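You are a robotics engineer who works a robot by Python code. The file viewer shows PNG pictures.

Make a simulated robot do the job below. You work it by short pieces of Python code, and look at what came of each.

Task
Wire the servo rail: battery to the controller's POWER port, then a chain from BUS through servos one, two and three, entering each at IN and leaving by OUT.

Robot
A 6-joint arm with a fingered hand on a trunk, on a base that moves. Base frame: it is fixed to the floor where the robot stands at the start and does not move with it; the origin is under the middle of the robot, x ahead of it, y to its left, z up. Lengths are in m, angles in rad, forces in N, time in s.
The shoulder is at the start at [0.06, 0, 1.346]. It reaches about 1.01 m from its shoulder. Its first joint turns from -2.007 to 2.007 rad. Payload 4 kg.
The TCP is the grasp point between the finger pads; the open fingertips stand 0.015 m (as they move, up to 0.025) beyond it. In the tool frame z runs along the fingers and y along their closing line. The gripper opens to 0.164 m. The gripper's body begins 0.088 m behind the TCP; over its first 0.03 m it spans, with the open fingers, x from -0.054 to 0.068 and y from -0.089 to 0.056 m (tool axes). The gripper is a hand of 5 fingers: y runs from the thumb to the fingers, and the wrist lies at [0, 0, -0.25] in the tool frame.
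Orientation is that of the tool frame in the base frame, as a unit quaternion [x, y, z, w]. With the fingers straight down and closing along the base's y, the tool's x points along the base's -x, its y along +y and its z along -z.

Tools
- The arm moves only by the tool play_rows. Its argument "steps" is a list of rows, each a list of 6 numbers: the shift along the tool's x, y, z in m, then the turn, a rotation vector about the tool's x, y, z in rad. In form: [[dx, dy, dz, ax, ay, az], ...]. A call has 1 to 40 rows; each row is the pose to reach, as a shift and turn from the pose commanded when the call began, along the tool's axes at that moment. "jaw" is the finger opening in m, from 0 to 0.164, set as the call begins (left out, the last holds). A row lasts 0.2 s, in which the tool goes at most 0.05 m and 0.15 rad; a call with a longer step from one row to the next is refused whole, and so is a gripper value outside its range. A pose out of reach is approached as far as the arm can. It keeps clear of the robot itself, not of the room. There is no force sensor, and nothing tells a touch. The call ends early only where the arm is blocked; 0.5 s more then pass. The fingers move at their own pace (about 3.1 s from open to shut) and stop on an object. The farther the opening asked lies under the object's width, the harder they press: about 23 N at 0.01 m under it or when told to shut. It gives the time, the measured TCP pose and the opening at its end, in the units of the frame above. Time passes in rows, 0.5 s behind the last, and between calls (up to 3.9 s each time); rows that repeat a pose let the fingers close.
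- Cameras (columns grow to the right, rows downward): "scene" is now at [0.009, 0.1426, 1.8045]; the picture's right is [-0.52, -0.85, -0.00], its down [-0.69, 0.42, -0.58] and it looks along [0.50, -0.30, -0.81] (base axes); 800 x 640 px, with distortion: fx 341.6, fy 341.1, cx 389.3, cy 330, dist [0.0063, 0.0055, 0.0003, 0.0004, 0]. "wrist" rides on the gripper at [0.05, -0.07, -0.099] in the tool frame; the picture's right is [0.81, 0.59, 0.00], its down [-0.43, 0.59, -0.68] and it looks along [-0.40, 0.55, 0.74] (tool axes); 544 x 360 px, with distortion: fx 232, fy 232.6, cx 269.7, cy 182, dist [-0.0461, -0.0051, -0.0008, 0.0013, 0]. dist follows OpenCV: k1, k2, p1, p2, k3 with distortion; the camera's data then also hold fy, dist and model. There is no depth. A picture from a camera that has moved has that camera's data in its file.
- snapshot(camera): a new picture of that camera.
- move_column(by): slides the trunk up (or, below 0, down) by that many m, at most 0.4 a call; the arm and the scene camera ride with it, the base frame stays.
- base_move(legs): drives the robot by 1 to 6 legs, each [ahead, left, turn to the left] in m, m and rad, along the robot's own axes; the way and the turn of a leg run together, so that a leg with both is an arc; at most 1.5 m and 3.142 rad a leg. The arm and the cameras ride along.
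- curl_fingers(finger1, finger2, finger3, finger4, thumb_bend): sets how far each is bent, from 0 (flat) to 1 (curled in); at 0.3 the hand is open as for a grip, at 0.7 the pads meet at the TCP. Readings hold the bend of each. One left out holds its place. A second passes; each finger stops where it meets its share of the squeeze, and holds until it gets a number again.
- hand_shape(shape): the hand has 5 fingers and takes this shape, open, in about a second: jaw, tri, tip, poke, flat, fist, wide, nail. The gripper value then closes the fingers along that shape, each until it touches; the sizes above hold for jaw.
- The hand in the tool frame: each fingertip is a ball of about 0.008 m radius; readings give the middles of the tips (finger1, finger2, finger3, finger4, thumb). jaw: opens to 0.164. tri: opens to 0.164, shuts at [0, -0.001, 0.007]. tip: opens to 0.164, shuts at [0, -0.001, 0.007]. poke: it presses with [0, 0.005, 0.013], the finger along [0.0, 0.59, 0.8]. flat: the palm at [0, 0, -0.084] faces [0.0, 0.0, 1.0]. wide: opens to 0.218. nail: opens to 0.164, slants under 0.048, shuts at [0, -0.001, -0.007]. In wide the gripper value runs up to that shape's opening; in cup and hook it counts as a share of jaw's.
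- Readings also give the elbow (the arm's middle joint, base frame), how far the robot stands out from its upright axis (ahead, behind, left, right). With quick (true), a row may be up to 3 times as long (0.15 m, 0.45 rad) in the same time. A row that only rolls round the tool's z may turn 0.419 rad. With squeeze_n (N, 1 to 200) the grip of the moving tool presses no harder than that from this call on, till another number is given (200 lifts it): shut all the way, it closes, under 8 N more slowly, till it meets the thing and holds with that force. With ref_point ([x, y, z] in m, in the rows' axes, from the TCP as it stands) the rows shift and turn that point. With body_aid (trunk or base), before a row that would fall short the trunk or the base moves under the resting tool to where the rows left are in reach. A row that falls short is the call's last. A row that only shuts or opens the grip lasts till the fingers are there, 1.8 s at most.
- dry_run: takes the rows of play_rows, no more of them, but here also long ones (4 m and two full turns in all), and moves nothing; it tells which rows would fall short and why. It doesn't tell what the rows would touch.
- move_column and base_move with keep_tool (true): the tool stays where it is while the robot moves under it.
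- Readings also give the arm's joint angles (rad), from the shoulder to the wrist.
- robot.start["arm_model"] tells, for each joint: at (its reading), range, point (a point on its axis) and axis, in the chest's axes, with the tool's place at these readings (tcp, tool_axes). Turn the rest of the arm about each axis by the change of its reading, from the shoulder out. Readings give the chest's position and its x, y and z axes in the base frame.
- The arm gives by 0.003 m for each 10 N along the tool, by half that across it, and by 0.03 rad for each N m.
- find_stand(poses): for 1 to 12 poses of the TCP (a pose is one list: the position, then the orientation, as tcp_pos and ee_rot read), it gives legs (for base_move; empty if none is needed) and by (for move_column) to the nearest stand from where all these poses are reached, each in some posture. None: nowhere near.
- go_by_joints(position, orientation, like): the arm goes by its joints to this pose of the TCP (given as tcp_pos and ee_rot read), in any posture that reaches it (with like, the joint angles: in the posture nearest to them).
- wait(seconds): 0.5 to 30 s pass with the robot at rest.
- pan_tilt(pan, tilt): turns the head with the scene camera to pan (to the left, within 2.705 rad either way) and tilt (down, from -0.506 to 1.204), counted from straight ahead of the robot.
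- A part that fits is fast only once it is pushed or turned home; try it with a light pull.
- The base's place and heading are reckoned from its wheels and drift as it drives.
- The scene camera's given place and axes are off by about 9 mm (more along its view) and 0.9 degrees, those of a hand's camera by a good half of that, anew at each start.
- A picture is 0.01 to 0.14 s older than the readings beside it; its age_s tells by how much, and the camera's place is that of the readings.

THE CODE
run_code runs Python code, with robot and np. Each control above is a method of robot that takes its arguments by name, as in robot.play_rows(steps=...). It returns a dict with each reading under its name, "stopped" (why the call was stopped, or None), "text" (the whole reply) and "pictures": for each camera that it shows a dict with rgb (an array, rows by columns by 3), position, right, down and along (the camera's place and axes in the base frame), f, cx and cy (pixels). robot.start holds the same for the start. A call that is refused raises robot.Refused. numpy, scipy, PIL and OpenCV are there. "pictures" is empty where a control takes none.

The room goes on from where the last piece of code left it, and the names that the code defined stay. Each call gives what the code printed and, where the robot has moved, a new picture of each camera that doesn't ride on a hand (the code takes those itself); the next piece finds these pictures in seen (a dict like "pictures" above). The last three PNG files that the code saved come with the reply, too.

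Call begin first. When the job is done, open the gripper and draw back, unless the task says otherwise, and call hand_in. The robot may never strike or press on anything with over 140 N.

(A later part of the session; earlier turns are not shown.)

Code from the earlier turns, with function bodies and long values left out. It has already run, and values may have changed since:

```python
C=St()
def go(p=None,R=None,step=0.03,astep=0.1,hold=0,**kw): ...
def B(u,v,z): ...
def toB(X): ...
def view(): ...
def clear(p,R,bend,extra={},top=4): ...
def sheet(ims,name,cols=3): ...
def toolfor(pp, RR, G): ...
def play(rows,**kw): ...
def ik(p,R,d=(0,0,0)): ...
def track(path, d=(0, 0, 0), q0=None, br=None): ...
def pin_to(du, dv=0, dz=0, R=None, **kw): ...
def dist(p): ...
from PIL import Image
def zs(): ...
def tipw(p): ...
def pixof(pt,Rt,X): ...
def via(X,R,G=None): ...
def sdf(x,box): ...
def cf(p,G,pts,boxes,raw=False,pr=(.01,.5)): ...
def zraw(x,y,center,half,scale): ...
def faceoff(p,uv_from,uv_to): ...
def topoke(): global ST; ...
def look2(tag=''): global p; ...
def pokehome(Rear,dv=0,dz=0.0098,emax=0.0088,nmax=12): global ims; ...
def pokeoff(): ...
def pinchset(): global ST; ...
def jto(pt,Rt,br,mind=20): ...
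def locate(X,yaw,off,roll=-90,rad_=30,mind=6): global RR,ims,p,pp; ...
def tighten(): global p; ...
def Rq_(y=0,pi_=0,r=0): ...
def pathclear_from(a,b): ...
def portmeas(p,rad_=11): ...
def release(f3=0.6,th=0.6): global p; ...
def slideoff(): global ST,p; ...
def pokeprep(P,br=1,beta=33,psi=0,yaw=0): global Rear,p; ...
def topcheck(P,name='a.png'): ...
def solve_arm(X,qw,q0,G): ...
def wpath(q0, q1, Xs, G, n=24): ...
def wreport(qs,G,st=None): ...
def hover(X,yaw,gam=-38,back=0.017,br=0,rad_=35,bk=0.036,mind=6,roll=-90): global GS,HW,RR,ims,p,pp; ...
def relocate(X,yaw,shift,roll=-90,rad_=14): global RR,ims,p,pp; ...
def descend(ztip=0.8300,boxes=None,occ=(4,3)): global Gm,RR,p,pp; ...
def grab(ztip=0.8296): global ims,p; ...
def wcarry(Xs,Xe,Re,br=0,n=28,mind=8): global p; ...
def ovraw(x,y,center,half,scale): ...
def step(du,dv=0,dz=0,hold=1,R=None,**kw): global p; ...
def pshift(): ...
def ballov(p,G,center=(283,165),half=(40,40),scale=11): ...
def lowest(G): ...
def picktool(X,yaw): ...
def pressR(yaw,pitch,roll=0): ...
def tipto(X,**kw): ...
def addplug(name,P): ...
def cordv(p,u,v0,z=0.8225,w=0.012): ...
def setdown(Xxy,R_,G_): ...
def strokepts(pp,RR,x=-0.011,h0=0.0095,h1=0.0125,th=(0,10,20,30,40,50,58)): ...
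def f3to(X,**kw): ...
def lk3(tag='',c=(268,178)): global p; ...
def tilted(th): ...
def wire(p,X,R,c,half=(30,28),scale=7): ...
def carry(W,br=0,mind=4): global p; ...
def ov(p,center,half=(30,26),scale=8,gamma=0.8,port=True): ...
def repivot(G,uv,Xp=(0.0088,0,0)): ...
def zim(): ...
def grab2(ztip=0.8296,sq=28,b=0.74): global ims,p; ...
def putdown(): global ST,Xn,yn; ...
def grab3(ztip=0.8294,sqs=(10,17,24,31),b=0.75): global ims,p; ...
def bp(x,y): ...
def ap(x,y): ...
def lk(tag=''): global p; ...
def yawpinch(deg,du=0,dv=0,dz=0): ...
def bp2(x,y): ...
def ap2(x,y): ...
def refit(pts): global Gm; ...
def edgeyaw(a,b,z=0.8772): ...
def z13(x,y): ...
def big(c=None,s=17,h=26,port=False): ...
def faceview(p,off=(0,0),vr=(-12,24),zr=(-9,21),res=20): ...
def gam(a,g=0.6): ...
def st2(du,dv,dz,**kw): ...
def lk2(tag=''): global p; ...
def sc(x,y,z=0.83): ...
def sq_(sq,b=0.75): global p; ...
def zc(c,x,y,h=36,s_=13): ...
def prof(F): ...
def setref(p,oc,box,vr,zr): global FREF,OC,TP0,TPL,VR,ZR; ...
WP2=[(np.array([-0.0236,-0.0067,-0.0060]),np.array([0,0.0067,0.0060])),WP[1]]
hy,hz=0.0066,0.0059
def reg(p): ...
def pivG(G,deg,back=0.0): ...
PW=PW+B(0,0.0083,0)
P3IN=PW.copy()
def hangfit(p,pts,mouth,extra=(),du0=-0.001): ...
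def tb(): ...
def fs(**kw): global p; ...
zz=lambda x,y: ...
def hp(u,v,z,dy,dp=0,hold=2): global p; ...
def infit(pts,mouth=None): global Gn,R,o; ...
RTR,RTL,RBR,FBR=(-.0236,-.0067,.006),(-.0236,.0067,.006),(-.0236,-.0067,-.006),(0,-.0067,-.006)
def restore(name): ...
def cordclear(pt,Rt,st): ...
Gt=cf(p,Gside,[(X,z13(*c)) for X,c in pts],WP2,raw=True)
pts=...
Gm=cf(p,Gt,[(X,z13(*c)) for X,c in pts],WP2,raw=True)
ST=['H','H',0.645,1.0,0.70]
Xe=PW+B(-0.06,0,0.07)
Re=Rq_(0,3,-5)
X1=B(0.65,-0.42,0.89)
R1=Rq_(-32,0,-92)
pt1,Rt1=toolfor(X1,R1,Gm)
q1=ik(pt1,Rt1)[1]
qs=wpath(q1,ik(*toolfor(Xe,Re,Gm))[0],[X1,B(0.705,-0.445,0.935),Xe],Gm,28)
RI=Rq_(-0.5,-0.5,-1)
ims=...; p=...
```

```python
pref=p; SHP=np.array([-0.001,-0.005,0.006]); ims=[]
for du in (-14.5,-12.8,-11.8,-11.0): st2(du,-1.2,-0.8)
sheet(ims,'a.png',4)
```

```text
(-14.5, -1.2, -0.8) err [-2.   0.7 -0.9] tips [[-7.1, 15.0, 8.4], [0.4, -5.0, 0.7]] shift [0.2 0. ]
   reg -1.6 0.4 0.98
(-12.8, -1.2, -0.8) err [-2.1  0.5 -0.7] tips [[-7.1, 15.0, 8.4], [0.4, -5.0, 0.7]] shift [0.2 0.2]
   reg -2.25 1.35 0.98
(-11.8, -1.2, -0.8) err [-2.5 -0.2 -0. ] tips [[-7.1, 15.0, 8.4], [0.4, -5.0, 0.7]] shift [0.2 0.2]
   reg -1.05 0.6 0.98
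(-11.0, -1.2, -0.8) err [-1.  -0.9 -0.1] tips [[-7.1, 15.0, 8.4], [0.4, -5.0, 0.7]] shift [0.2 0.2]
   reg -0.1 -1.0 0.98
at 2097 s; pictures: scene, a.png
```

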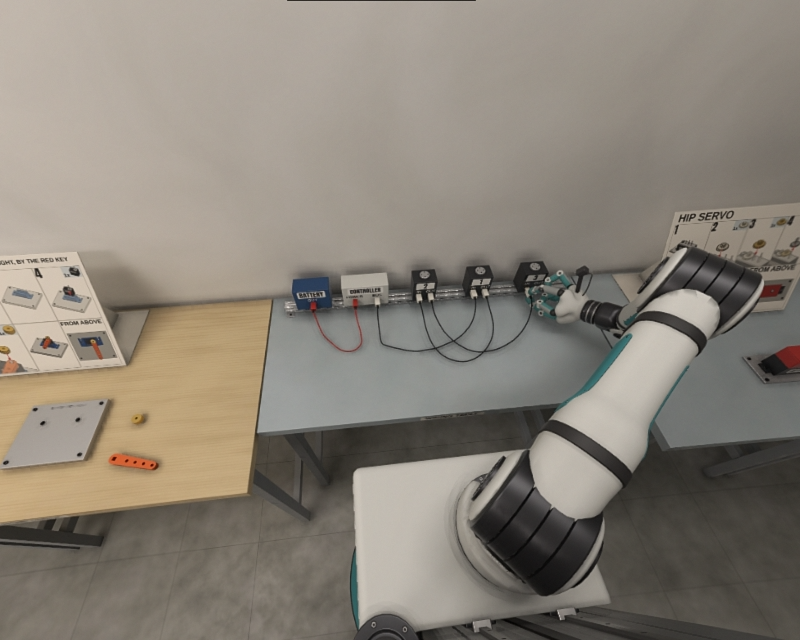

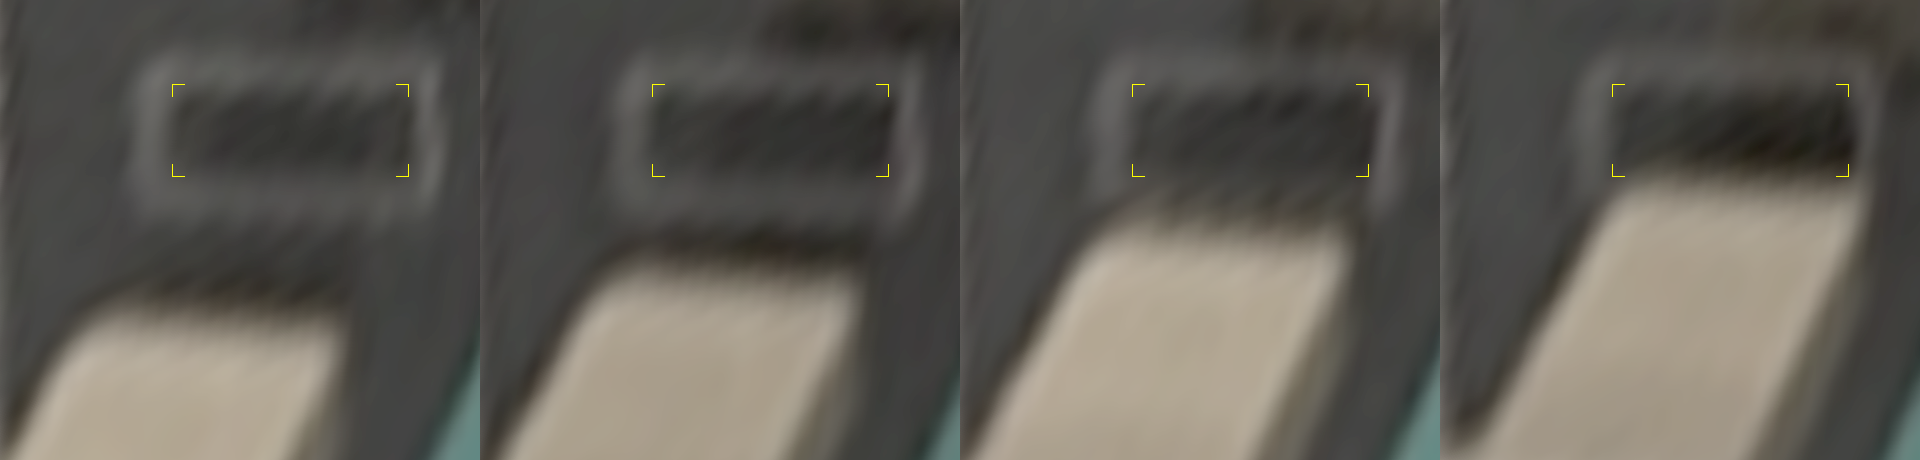

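```python
ims=[]
for du in (-11.4,-10.7,-10.0): st2(du,0.1,1.0)
sheet(ims,'a.png',4)
```

```text
(-11.4, 0.1, 1.0) err [-2.1 -0.5 -1.6] tips [[-7.1, 15.0, 8.4], [0.4, -5.0, 0.7]] shift [0.2 0.2]
   reg -0.75 0.4 0.98
(-10.7, 0.1, 1.0) err [-2.7 -0.6 -1.5] tips [[-7.1, 15.0, 8.4], [0.4, -5.0, 0.7]] shift [0.2 0.2]
   reg -0.75 0.5 0.98
(-10.0, 0.1, 1.0) err [-2.3 -0.3 -0.8] tips [[-7.1, 15.0, 8.4], [0.4, -5.0, 0.7]] shift [0.4 0.2]
   reg -0.85 0.6 0.97
at 2098 s; pictures: scene, a.png
```

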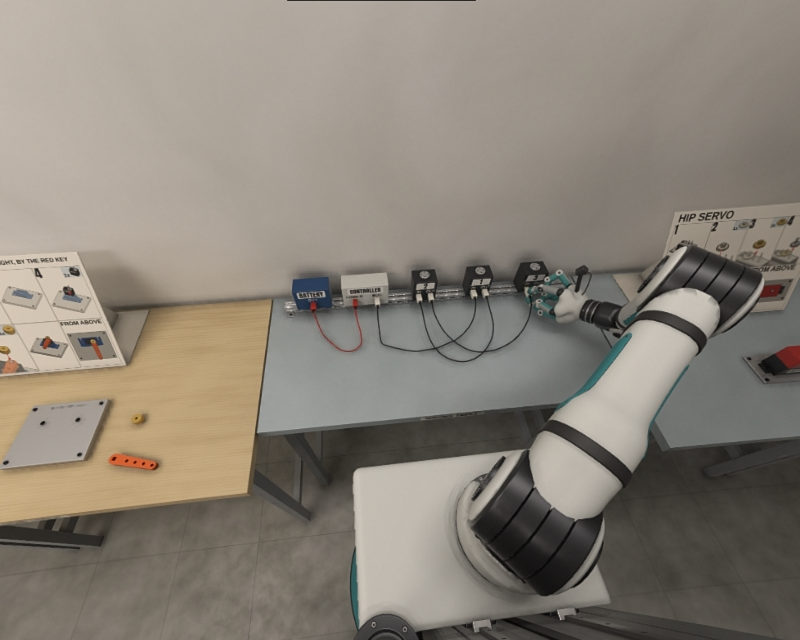

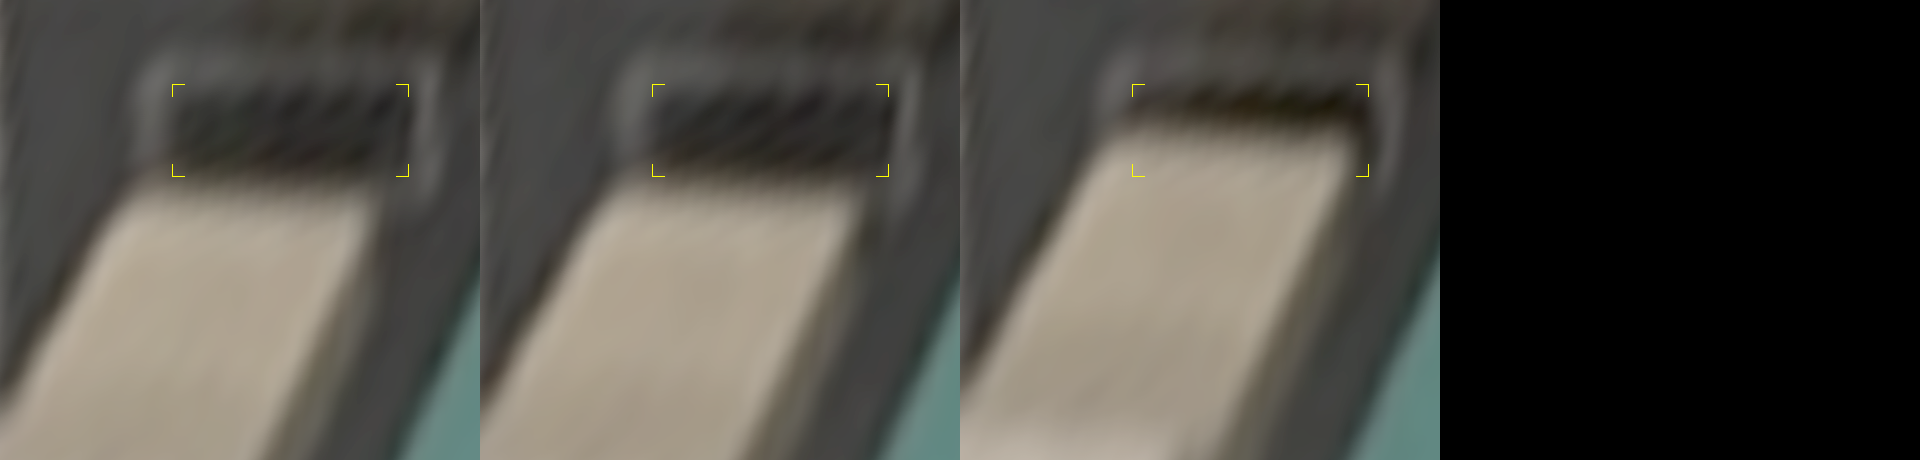

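```python
ims=[]
for du in (-9.2,-8.4,-7.6): st2(du,0.2,0.9)
sheet(ims,'a.png',4)
```

```text
(-9.2, 0.2, 0.9) err [-1.8  0.3 -2.1] tips [[-7.1, 15.0, 8.4], [0.4, -5.0, 0.7]] shift [0.2 0.2]
   reg -1.4 0.8 0.97
(-8.4, 0.2, 0.9) err [-2.4  0.2 -1.1] tips [[-7.1, 15.0, 8.4], [0.4, -5.0, 0.7]] shift [0.4 0.6]
   reg -1.4 0.05 0.97
(-7.6, 0.2, 0.9) err [-3.2  0.1 -0.9] tips [[-7.1, 15.0, 8.4], [0.4, -5.0, 0.7]] shift [0.4 0.6]
   reg -1.55 0.2 0.97
at 2100 s; pictures: scene, a.png
```

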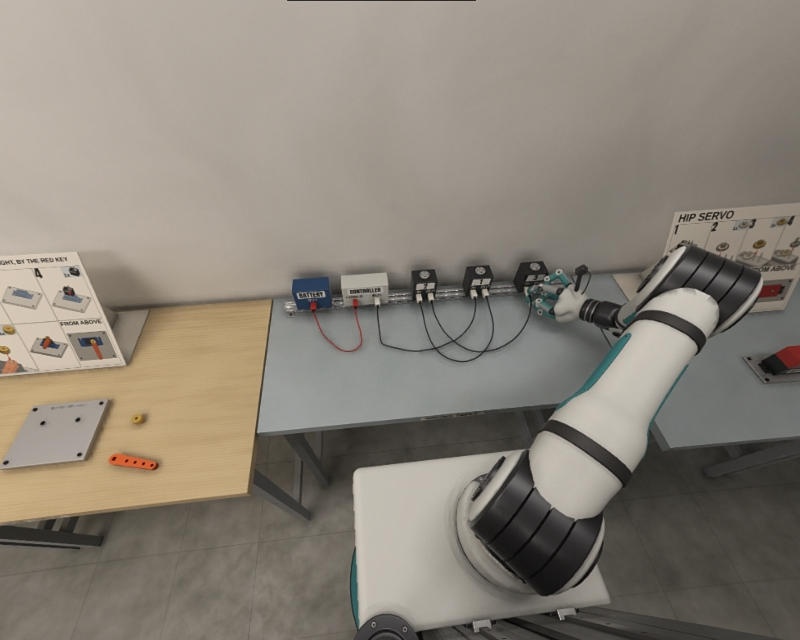

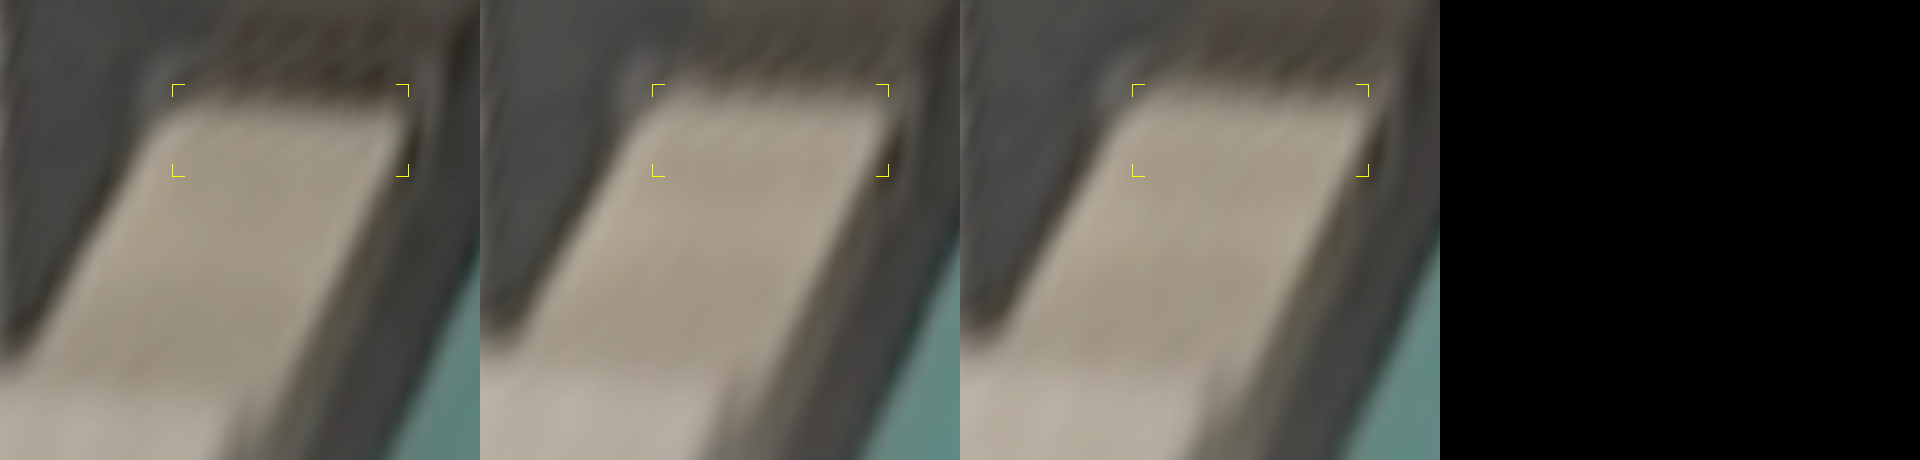

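```python
ims=[]
st2(-10.2,0.2,1.6); st2(-9.2,0.2,1.7); st2(-8.3,0.2,1.7); st2(-7.4,0.2,1.7)
sheet(ims,'a.png',4)
```

```text
(-10.2, 0.2, 1.6) err [-2.5 -0.5 -0.5] tips [[-7.1, 15.0, 8.4], [0.4, -5.0, 0.7]] shift [0.6 0.4]
   reg -1.8 3.1 0.97
(-9.2, 0.2, 1.7) err [-1.9 -0.5 -0.9] tips [[-7.1, 15.0, 8.4], [0.4, -5.0, 0.7]] shift [0.6 0.4]
   reg -0.3 -0.55 0.97
(-8.3, 0.2, 1.7) err [-1.9  0.6 -0.3] tips [[-7.1, 15.0, 8.4], [0.4, -5.0, 0.7]] shift [0.4 0.8]
   reg -2.3 -0.05 0.97
(-7.4, 0.2, 1.7) err [-2.8  0.1 -0.2] tips [[-7.1, 15.0, 8.4], [0.4, -5.0, 0.7]] shift [0.6 1. ]
   reg -2.0 1.35 0.96
at 2102 s; pictures: scene, a.png
```

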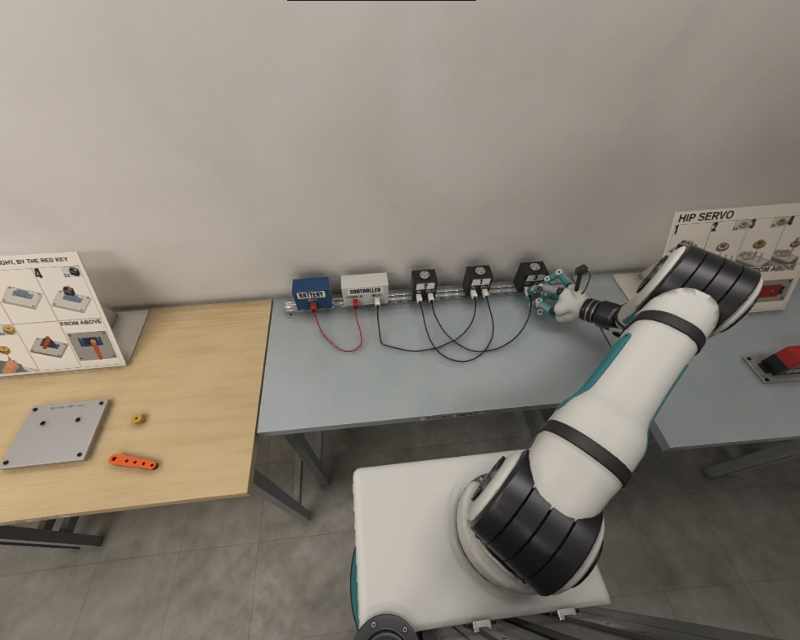

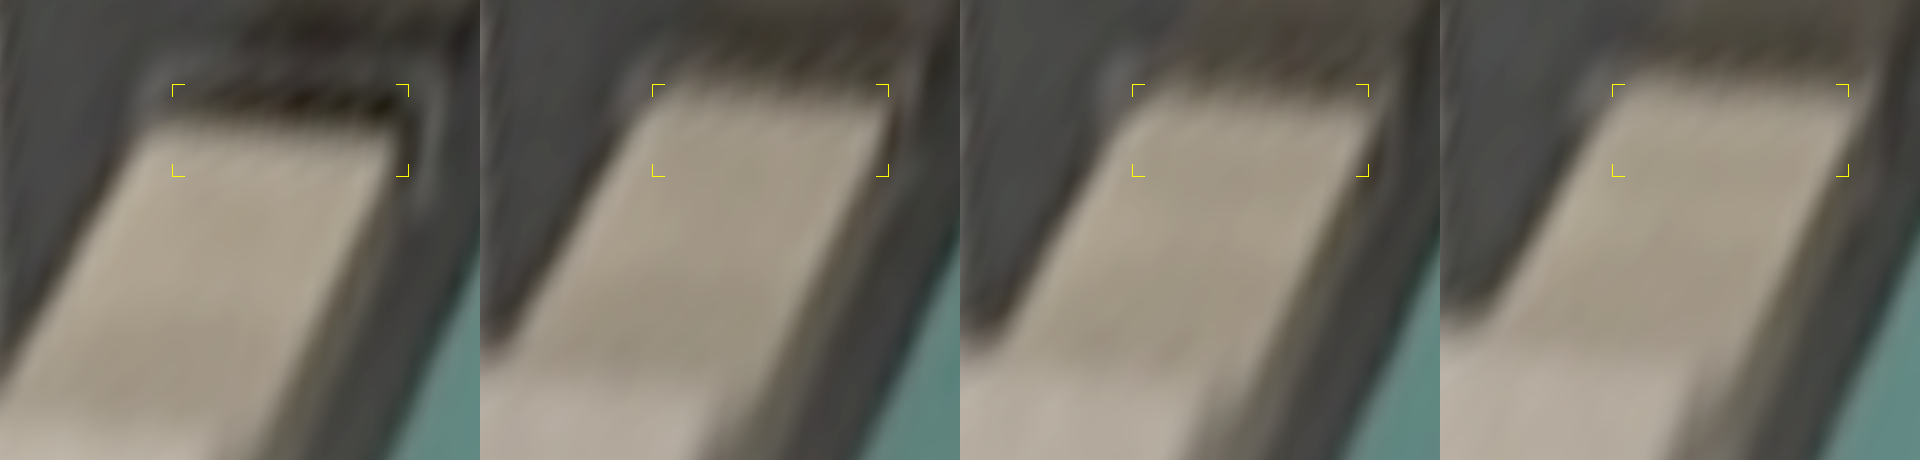

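```python
ims=ims[-1:]
st2(-6.5,0.5,1.7); st2(-5.6,0.6,1.7); st2(-4.7,0.7,1.6)
sheet(ims,'a.png',4)
```

```text
(-6.5, 0.5, 1.7) err [-3.2 -0.8 -0.8] tips [[-7.1, 15.0, 8.4], [0.4, -5.0, 0.7]] shift [0.4 1. ]
   reg -0.9 2.25 0.97
(-5.6, 0.6, 1.7) err [-2.2 -1.6 -0.2] tips [[-8.1, 14.9, 9.0], [0.4, -5.0, 0.7]] shift [-0.2  1.2]
   reg -0.2 -0.65 0.96
(-4.7, 0.7, 1.6) err [-2.  -1.  -0.2] tips [[-8.1, 14.9, 9.0], [0.4, -5.0, 0.7]] shift [-0.8  1.2]
   reg -0.8 -0.55 0.96
at 2104 s; pictures: scene, a.png
```

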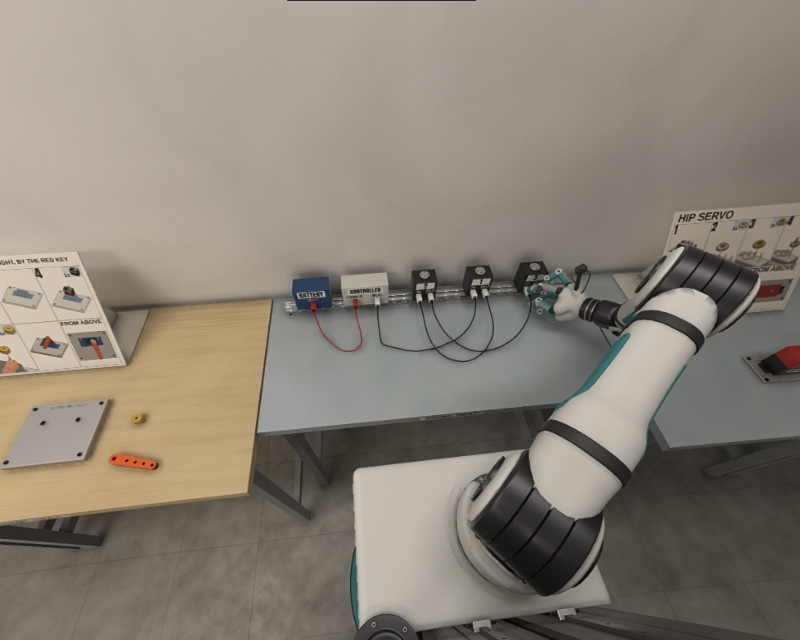

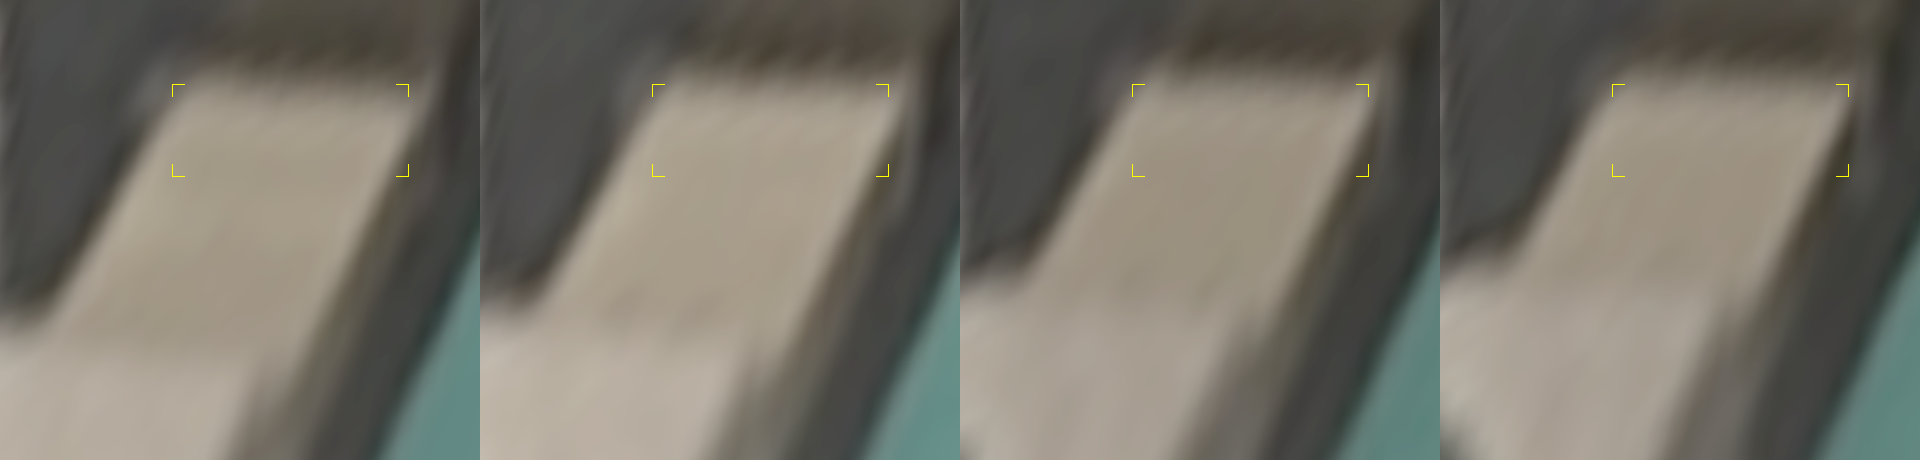

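```python
ims=ims[-1:]
for du in (-3.7,-2.7,-1.7):
    st2(du,1.2,1.3)
    if np.abs(pshift()).max()>4.5: break
sheet(ims,'a.png',4)
Image.fromarray(ov(p,(280,155),(44,44),10,gamma=0.7,port=False)).save('b.png'); print(clear((p['pt']+p['pm'])/2,C.R,ST,top=3))
```

```text
(-3.7, 1.2, 1.3) err [-3.  -0.9 -0.9] tips [[-8.1, 14.9, 9.0], [0.5, -5.1, 1.4]] shift [-0.6  1.8]
   reg -0.55 1.2 0.96
(-2.7, 1.2, 1.3) err [-3.5 -0.6  0.6] tips [[-8.1, 14.9, 9.0], [0.5, -5.1, 1.4]] shift [-0.6  2.2]
   reg -0.35 -1.1 0.96
(-1.7, 1.2, 1.3) err [-3.3 -1.6 -0.5] tips [[-8.1, 14.9, 9.0], [0.5, -5.1, 1.4]] shift [-1.6  3. ]
   reg -1.6 1.3 0.95
[(5.9, 'finger1.1', 's3'), (13.0, 'thumb_bend.2', 's3'), (15.0, 'finger3.0', 'bench')]
at 2106 s; pictures: scene, a.png, b.png
```

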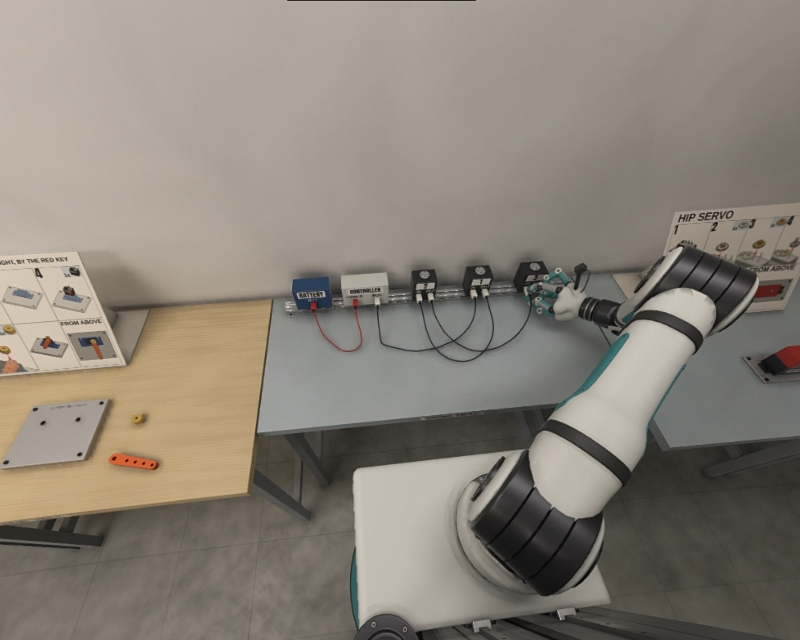

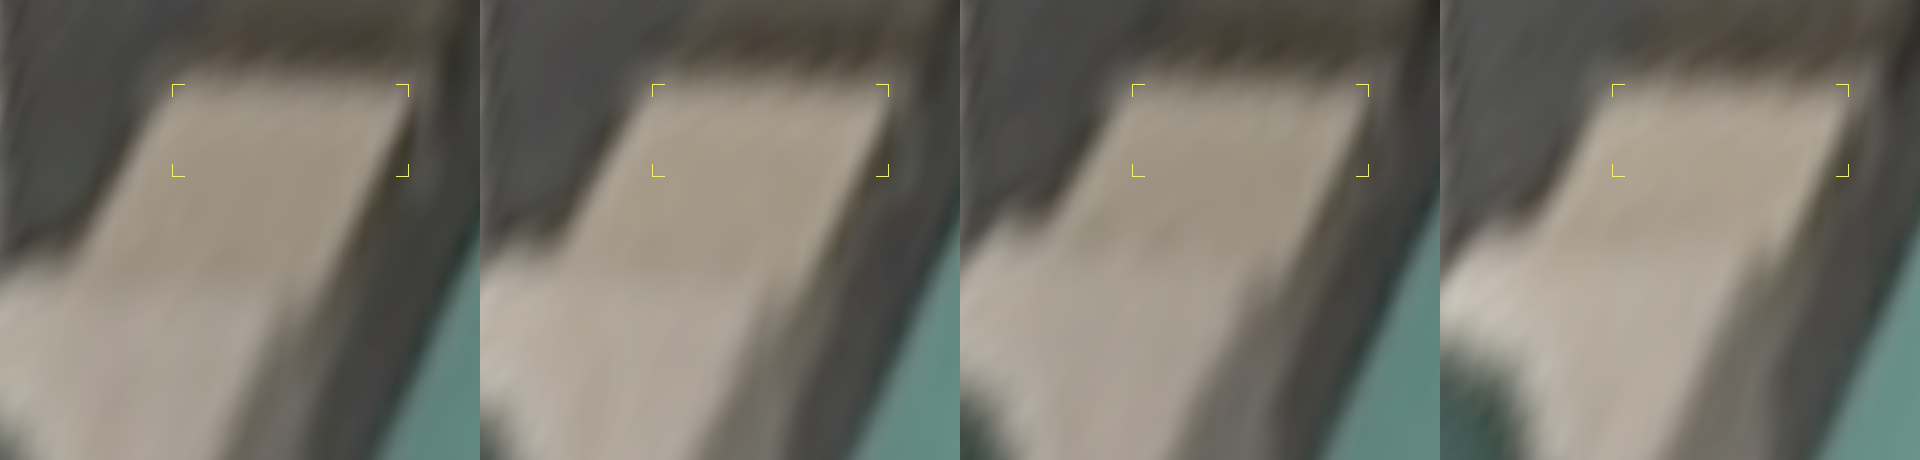

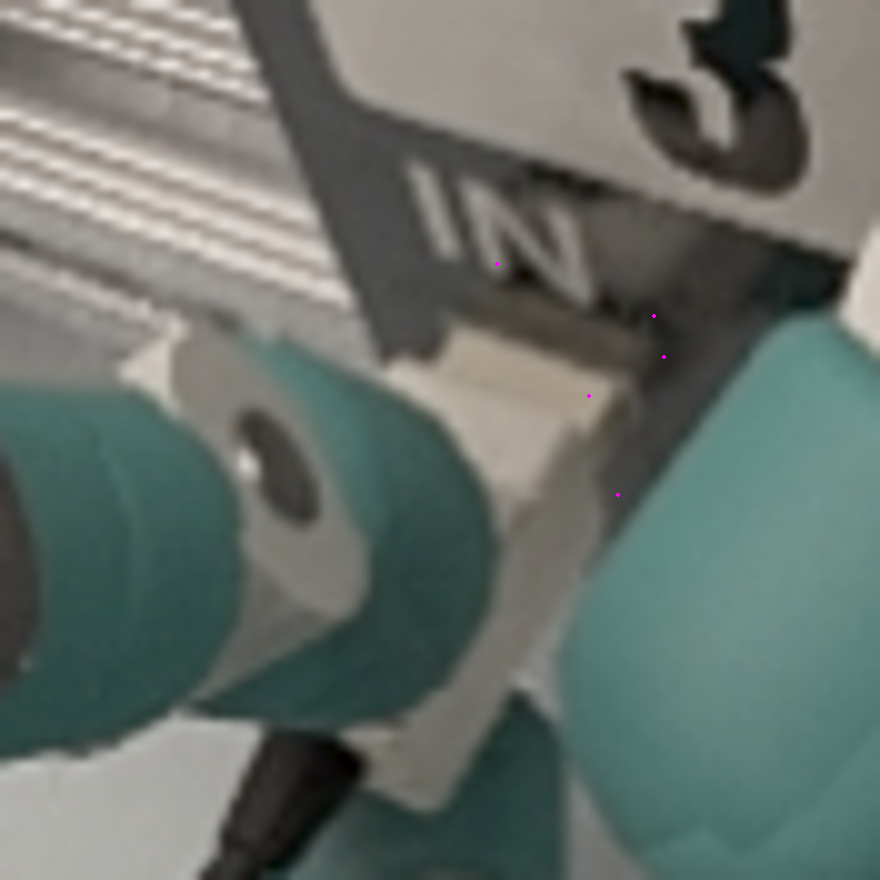

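```python
ims=ims[-1:]
for du in (-0.7,0.3):
    st2(du,2.3,1.3)
    if np.abs(pshift()).max()>5.2: break
sheet(ims,'a.png',4)
Image.fromarray(ov(p,(280,155),(44,44),10,gamma=0.7,port=False)).save('b.png'); print(clear((p['pt']+p['pm'])/2,C.R,ST,top=3))
```

```text
(-0.7, 2.3, 1.3) err [-4.8 -1.5  0.1] tips [[-8.1, 14.9, 9.0], [0.5, -5.1, 1.4]] shift [-1.   3.8]
   reg -0.9 0.75 0.95
(0.3, 2.3, 1.3) err [-4.1 -1.2 -0.8] tips [[-8.1, 14.9, 9.0], [0.5, -5.1, 1.4]] shift [-0.6  4.8]
   reg -0.2 0.1 0.95
[(4.7, 'finger1.1', 's3'), (11.8, 'thumb_bend.2', 's3'), (14.7, 'finger3.0', 'bench')]
at 2107 s; pictures: scene, a.png, b.png
```

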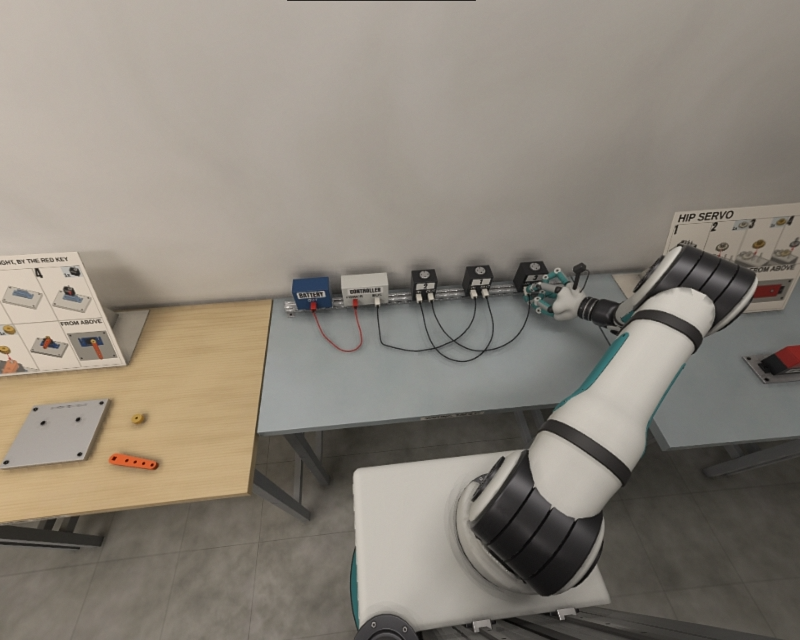

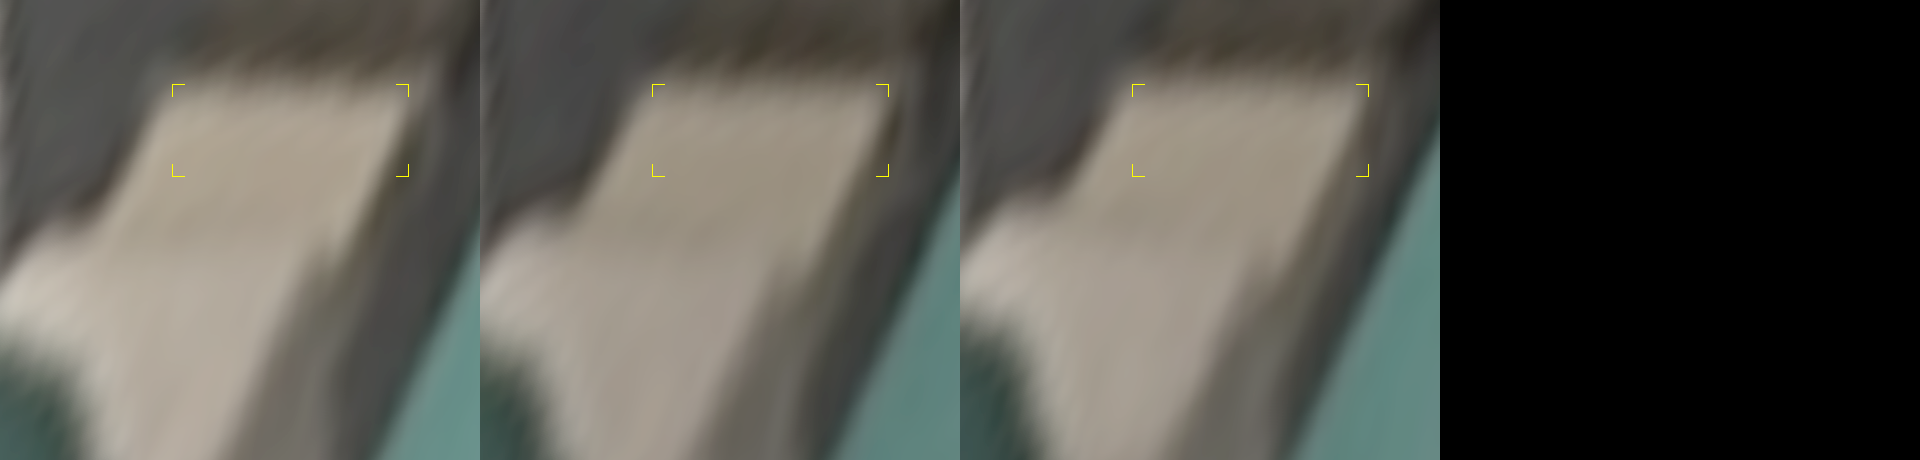

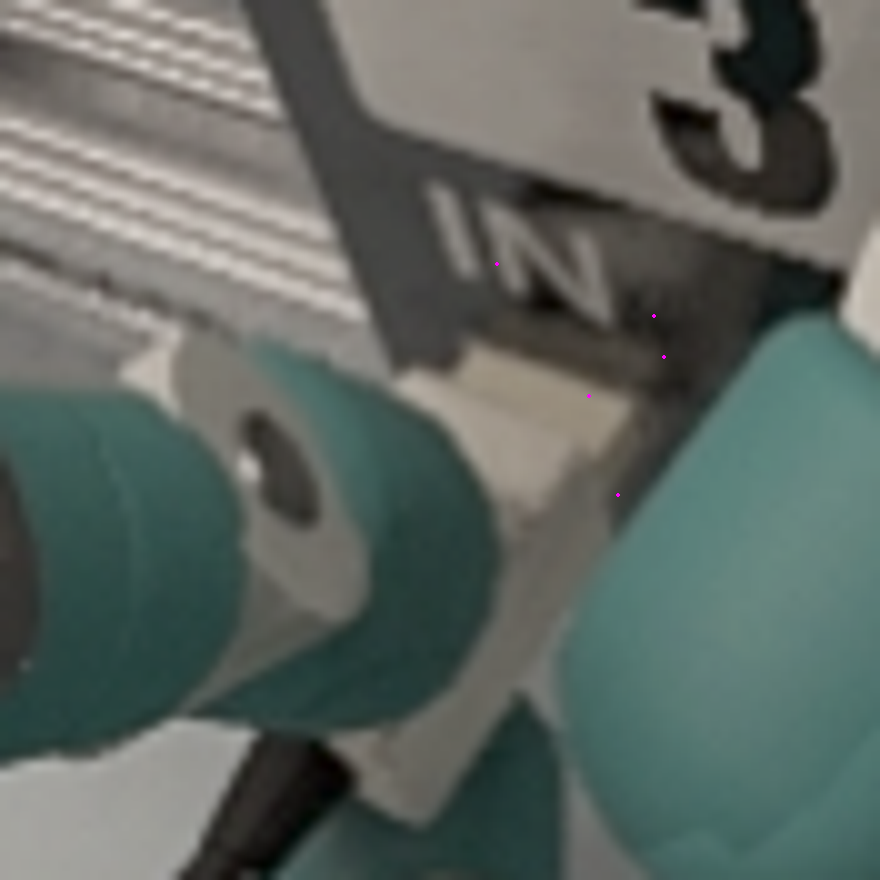

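```python
ims=[]
st2(-1.6,1.5,1.3)
play([(C.p,C.R)],squeeze_n=12); C.r=robot.curl_fingers(finger3=0.62,thumb_bend=0.58); C.r=robot.wait(seconds=0.6); p=view(); print(C.r['bend'],tb())
ims.append(reg(p)); sheet(ims,'a.png',4)
Image.fromarray(ov(p,(280,162),(36,36),13,gamma=0.7,port=False)).save('b.png')
```

```text
(-1.6, 1.5, 1.3) err [-2.8 -0.2  0.3] tips [[-8.1, 14.9, 9.0], [0.5, -5.1, 1.4]] shift [-1.2  4.4]
   reg -1.45 -0.45 0.95
[0.75, 0.75, 0.62, 1.0, 0.57] [[-29.7, 0.3, -16.4], [-18.8, 13.6, 34.9]]
   reg -0.5 0.95 0.93
at 2110 s; pictures: scene, a.png, b.png
```

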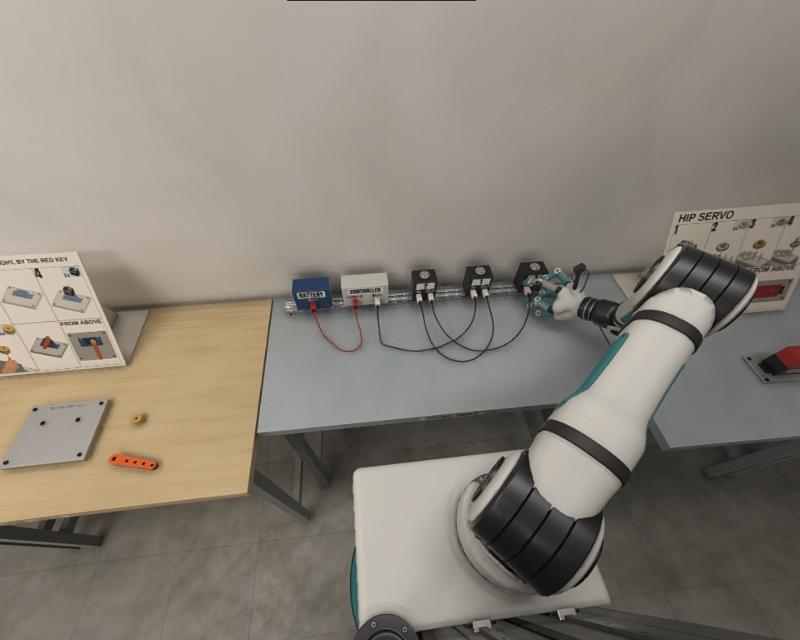

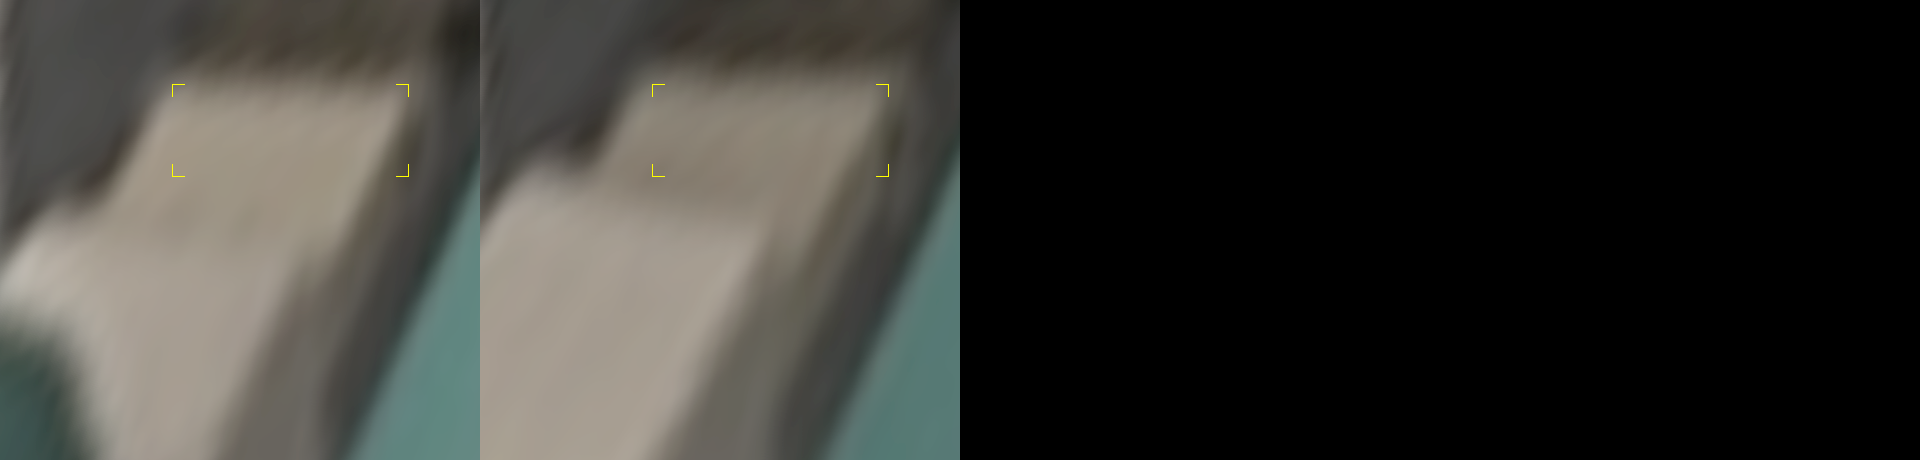

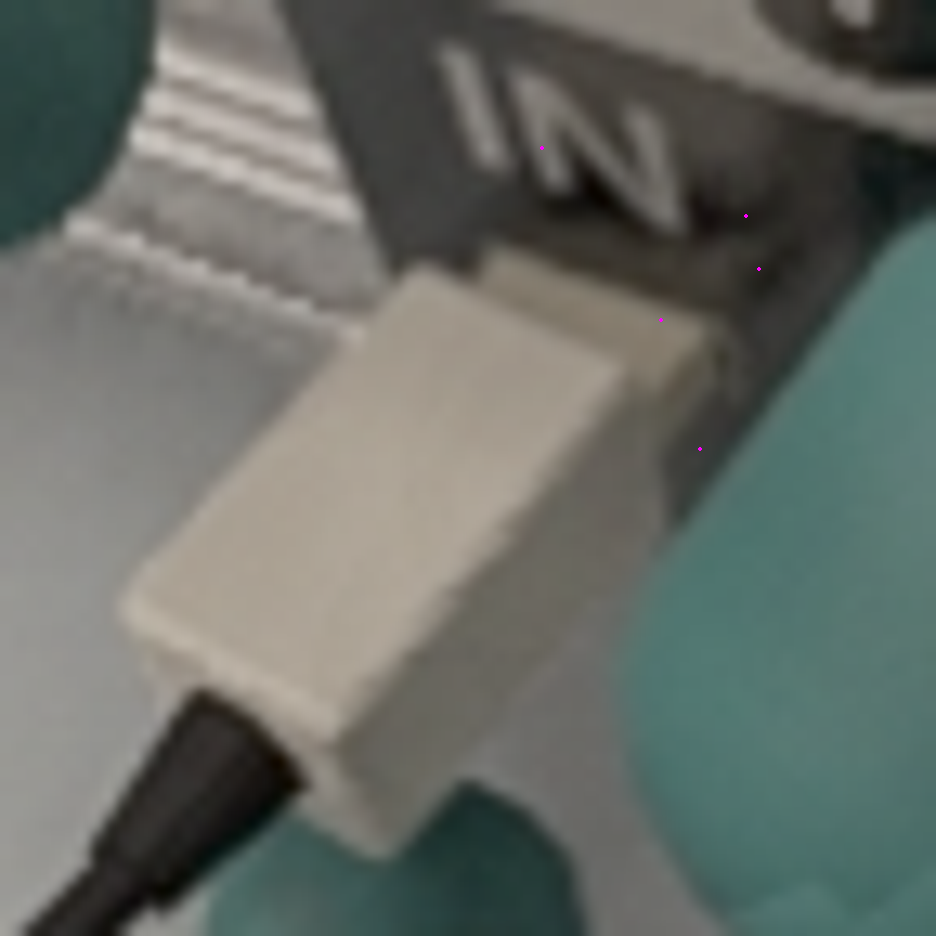

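```python
P_=[((0,.0067,.006),z13(415,265)),((0,-.0067,.006),z13(628,365)),(RTR,z13(335,742)),(RTL,z13(118,605)),(RBR,z13(388,862))]
M_=[((.0059,.0023),z13(495,248)),((-.0059,.0023),z13(722,325))]
o,R=hangfit(p,P_,M_,du0=-0.0016)
ims=[reg(p)]
C.r=robot.curl_fingers(finger3=0.58); C.r=robot.wait(seconds=1.0); p=view(); print(C.r['bend'],tb()); ST=['H','H',0.58,1.0,0.58]
ims.append(reg(p)); sheet(ims,'a.png',4)
Image.fromarray(ov(p,(280,162),(36,36),13,gamma=0.7,port=False)).save('b.png')
p0=C.p.copy(); ex3={'p3':(toB(PW)+[-0.031,-0.007,-0.007],toB(PW)+[0,0.011,0.009]),'c3':(toB(PW)+[-0.07,0.0,-0.02],toB(PW)+[-0.031,0.010,0.005])}
D=[(-0.002,-0.008,0.003),(-0.006,-0.018,0.008),(-0.009,-0.020,0.02),(-0.011,-0.021,0.035),(-0.02,-0.021,0.06)]
for d in [(0,0,0)]+D: print(d,clear(p0+B(*d),C.R,ST,extra=ex3,top=3))
```

```text
[-6.3  0.1  0. ] [-5.8  5.7 -1.6] visible nose 5.6 res [-0.  -0.3  2.3  0.4  0.  -1.6 -0.8  1.6 -0.1  1.1  2.3 -1.4  1.6 -4.4  0.4  0.5 -0.4] sd [0.0003 0.0004 0.0007 0.5441 0.9232 0.9402 0.0003]
   reg -0.5 0.95 0.93
[0.75, 0.75, 0.57, 1.0, 0.57] [[-33.6, -0.7, -26.5], [-19.1, 10.7, 32.5]]
   reg -0.5 0.95 0.93
(0, 0, 0) [(-3.5, 'finger3.2', 'c3'), (2.5, 'finger1.1', 's3'), (6.2, 'finger4.0', 'c3')]
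(-0.002, -0.008, 0.003) [(-0.5, 'finger3.2', 'c3'), (4.6, 'finger1.1', 's3'), (6.6, 'finger3.2', 'p3')]
(-0.006, -0.018, 0.008) [(7.3, 'finger3.2', 'p3'), (9.4, 'finger3.2', 'c3'), (9.6, 'finger1.1', 's3')]
(-0.009, -0.02, 0.02) [(7.4, 'finger3.2', 'p3'), (11.4, 'finger3.2', 'c3'), (17.3, 'finger1.1', 's3')]
(-0.011, -0.021, 0.035) [(9.5, 'finger3.2', 'p3'), (13.1, 'finger3.2', 'c3'), (26.2, 'thumb_bend.2', 's3')]
(-0.02, -0.021, 0.06) [(27.6, 'finger3.2', 'c3'), (27.9, 'finger3.2', 'p3'), (41.3, 'finger2.1', 's3')]
at 2112 s; pictures: scene, a.png, b.png
```

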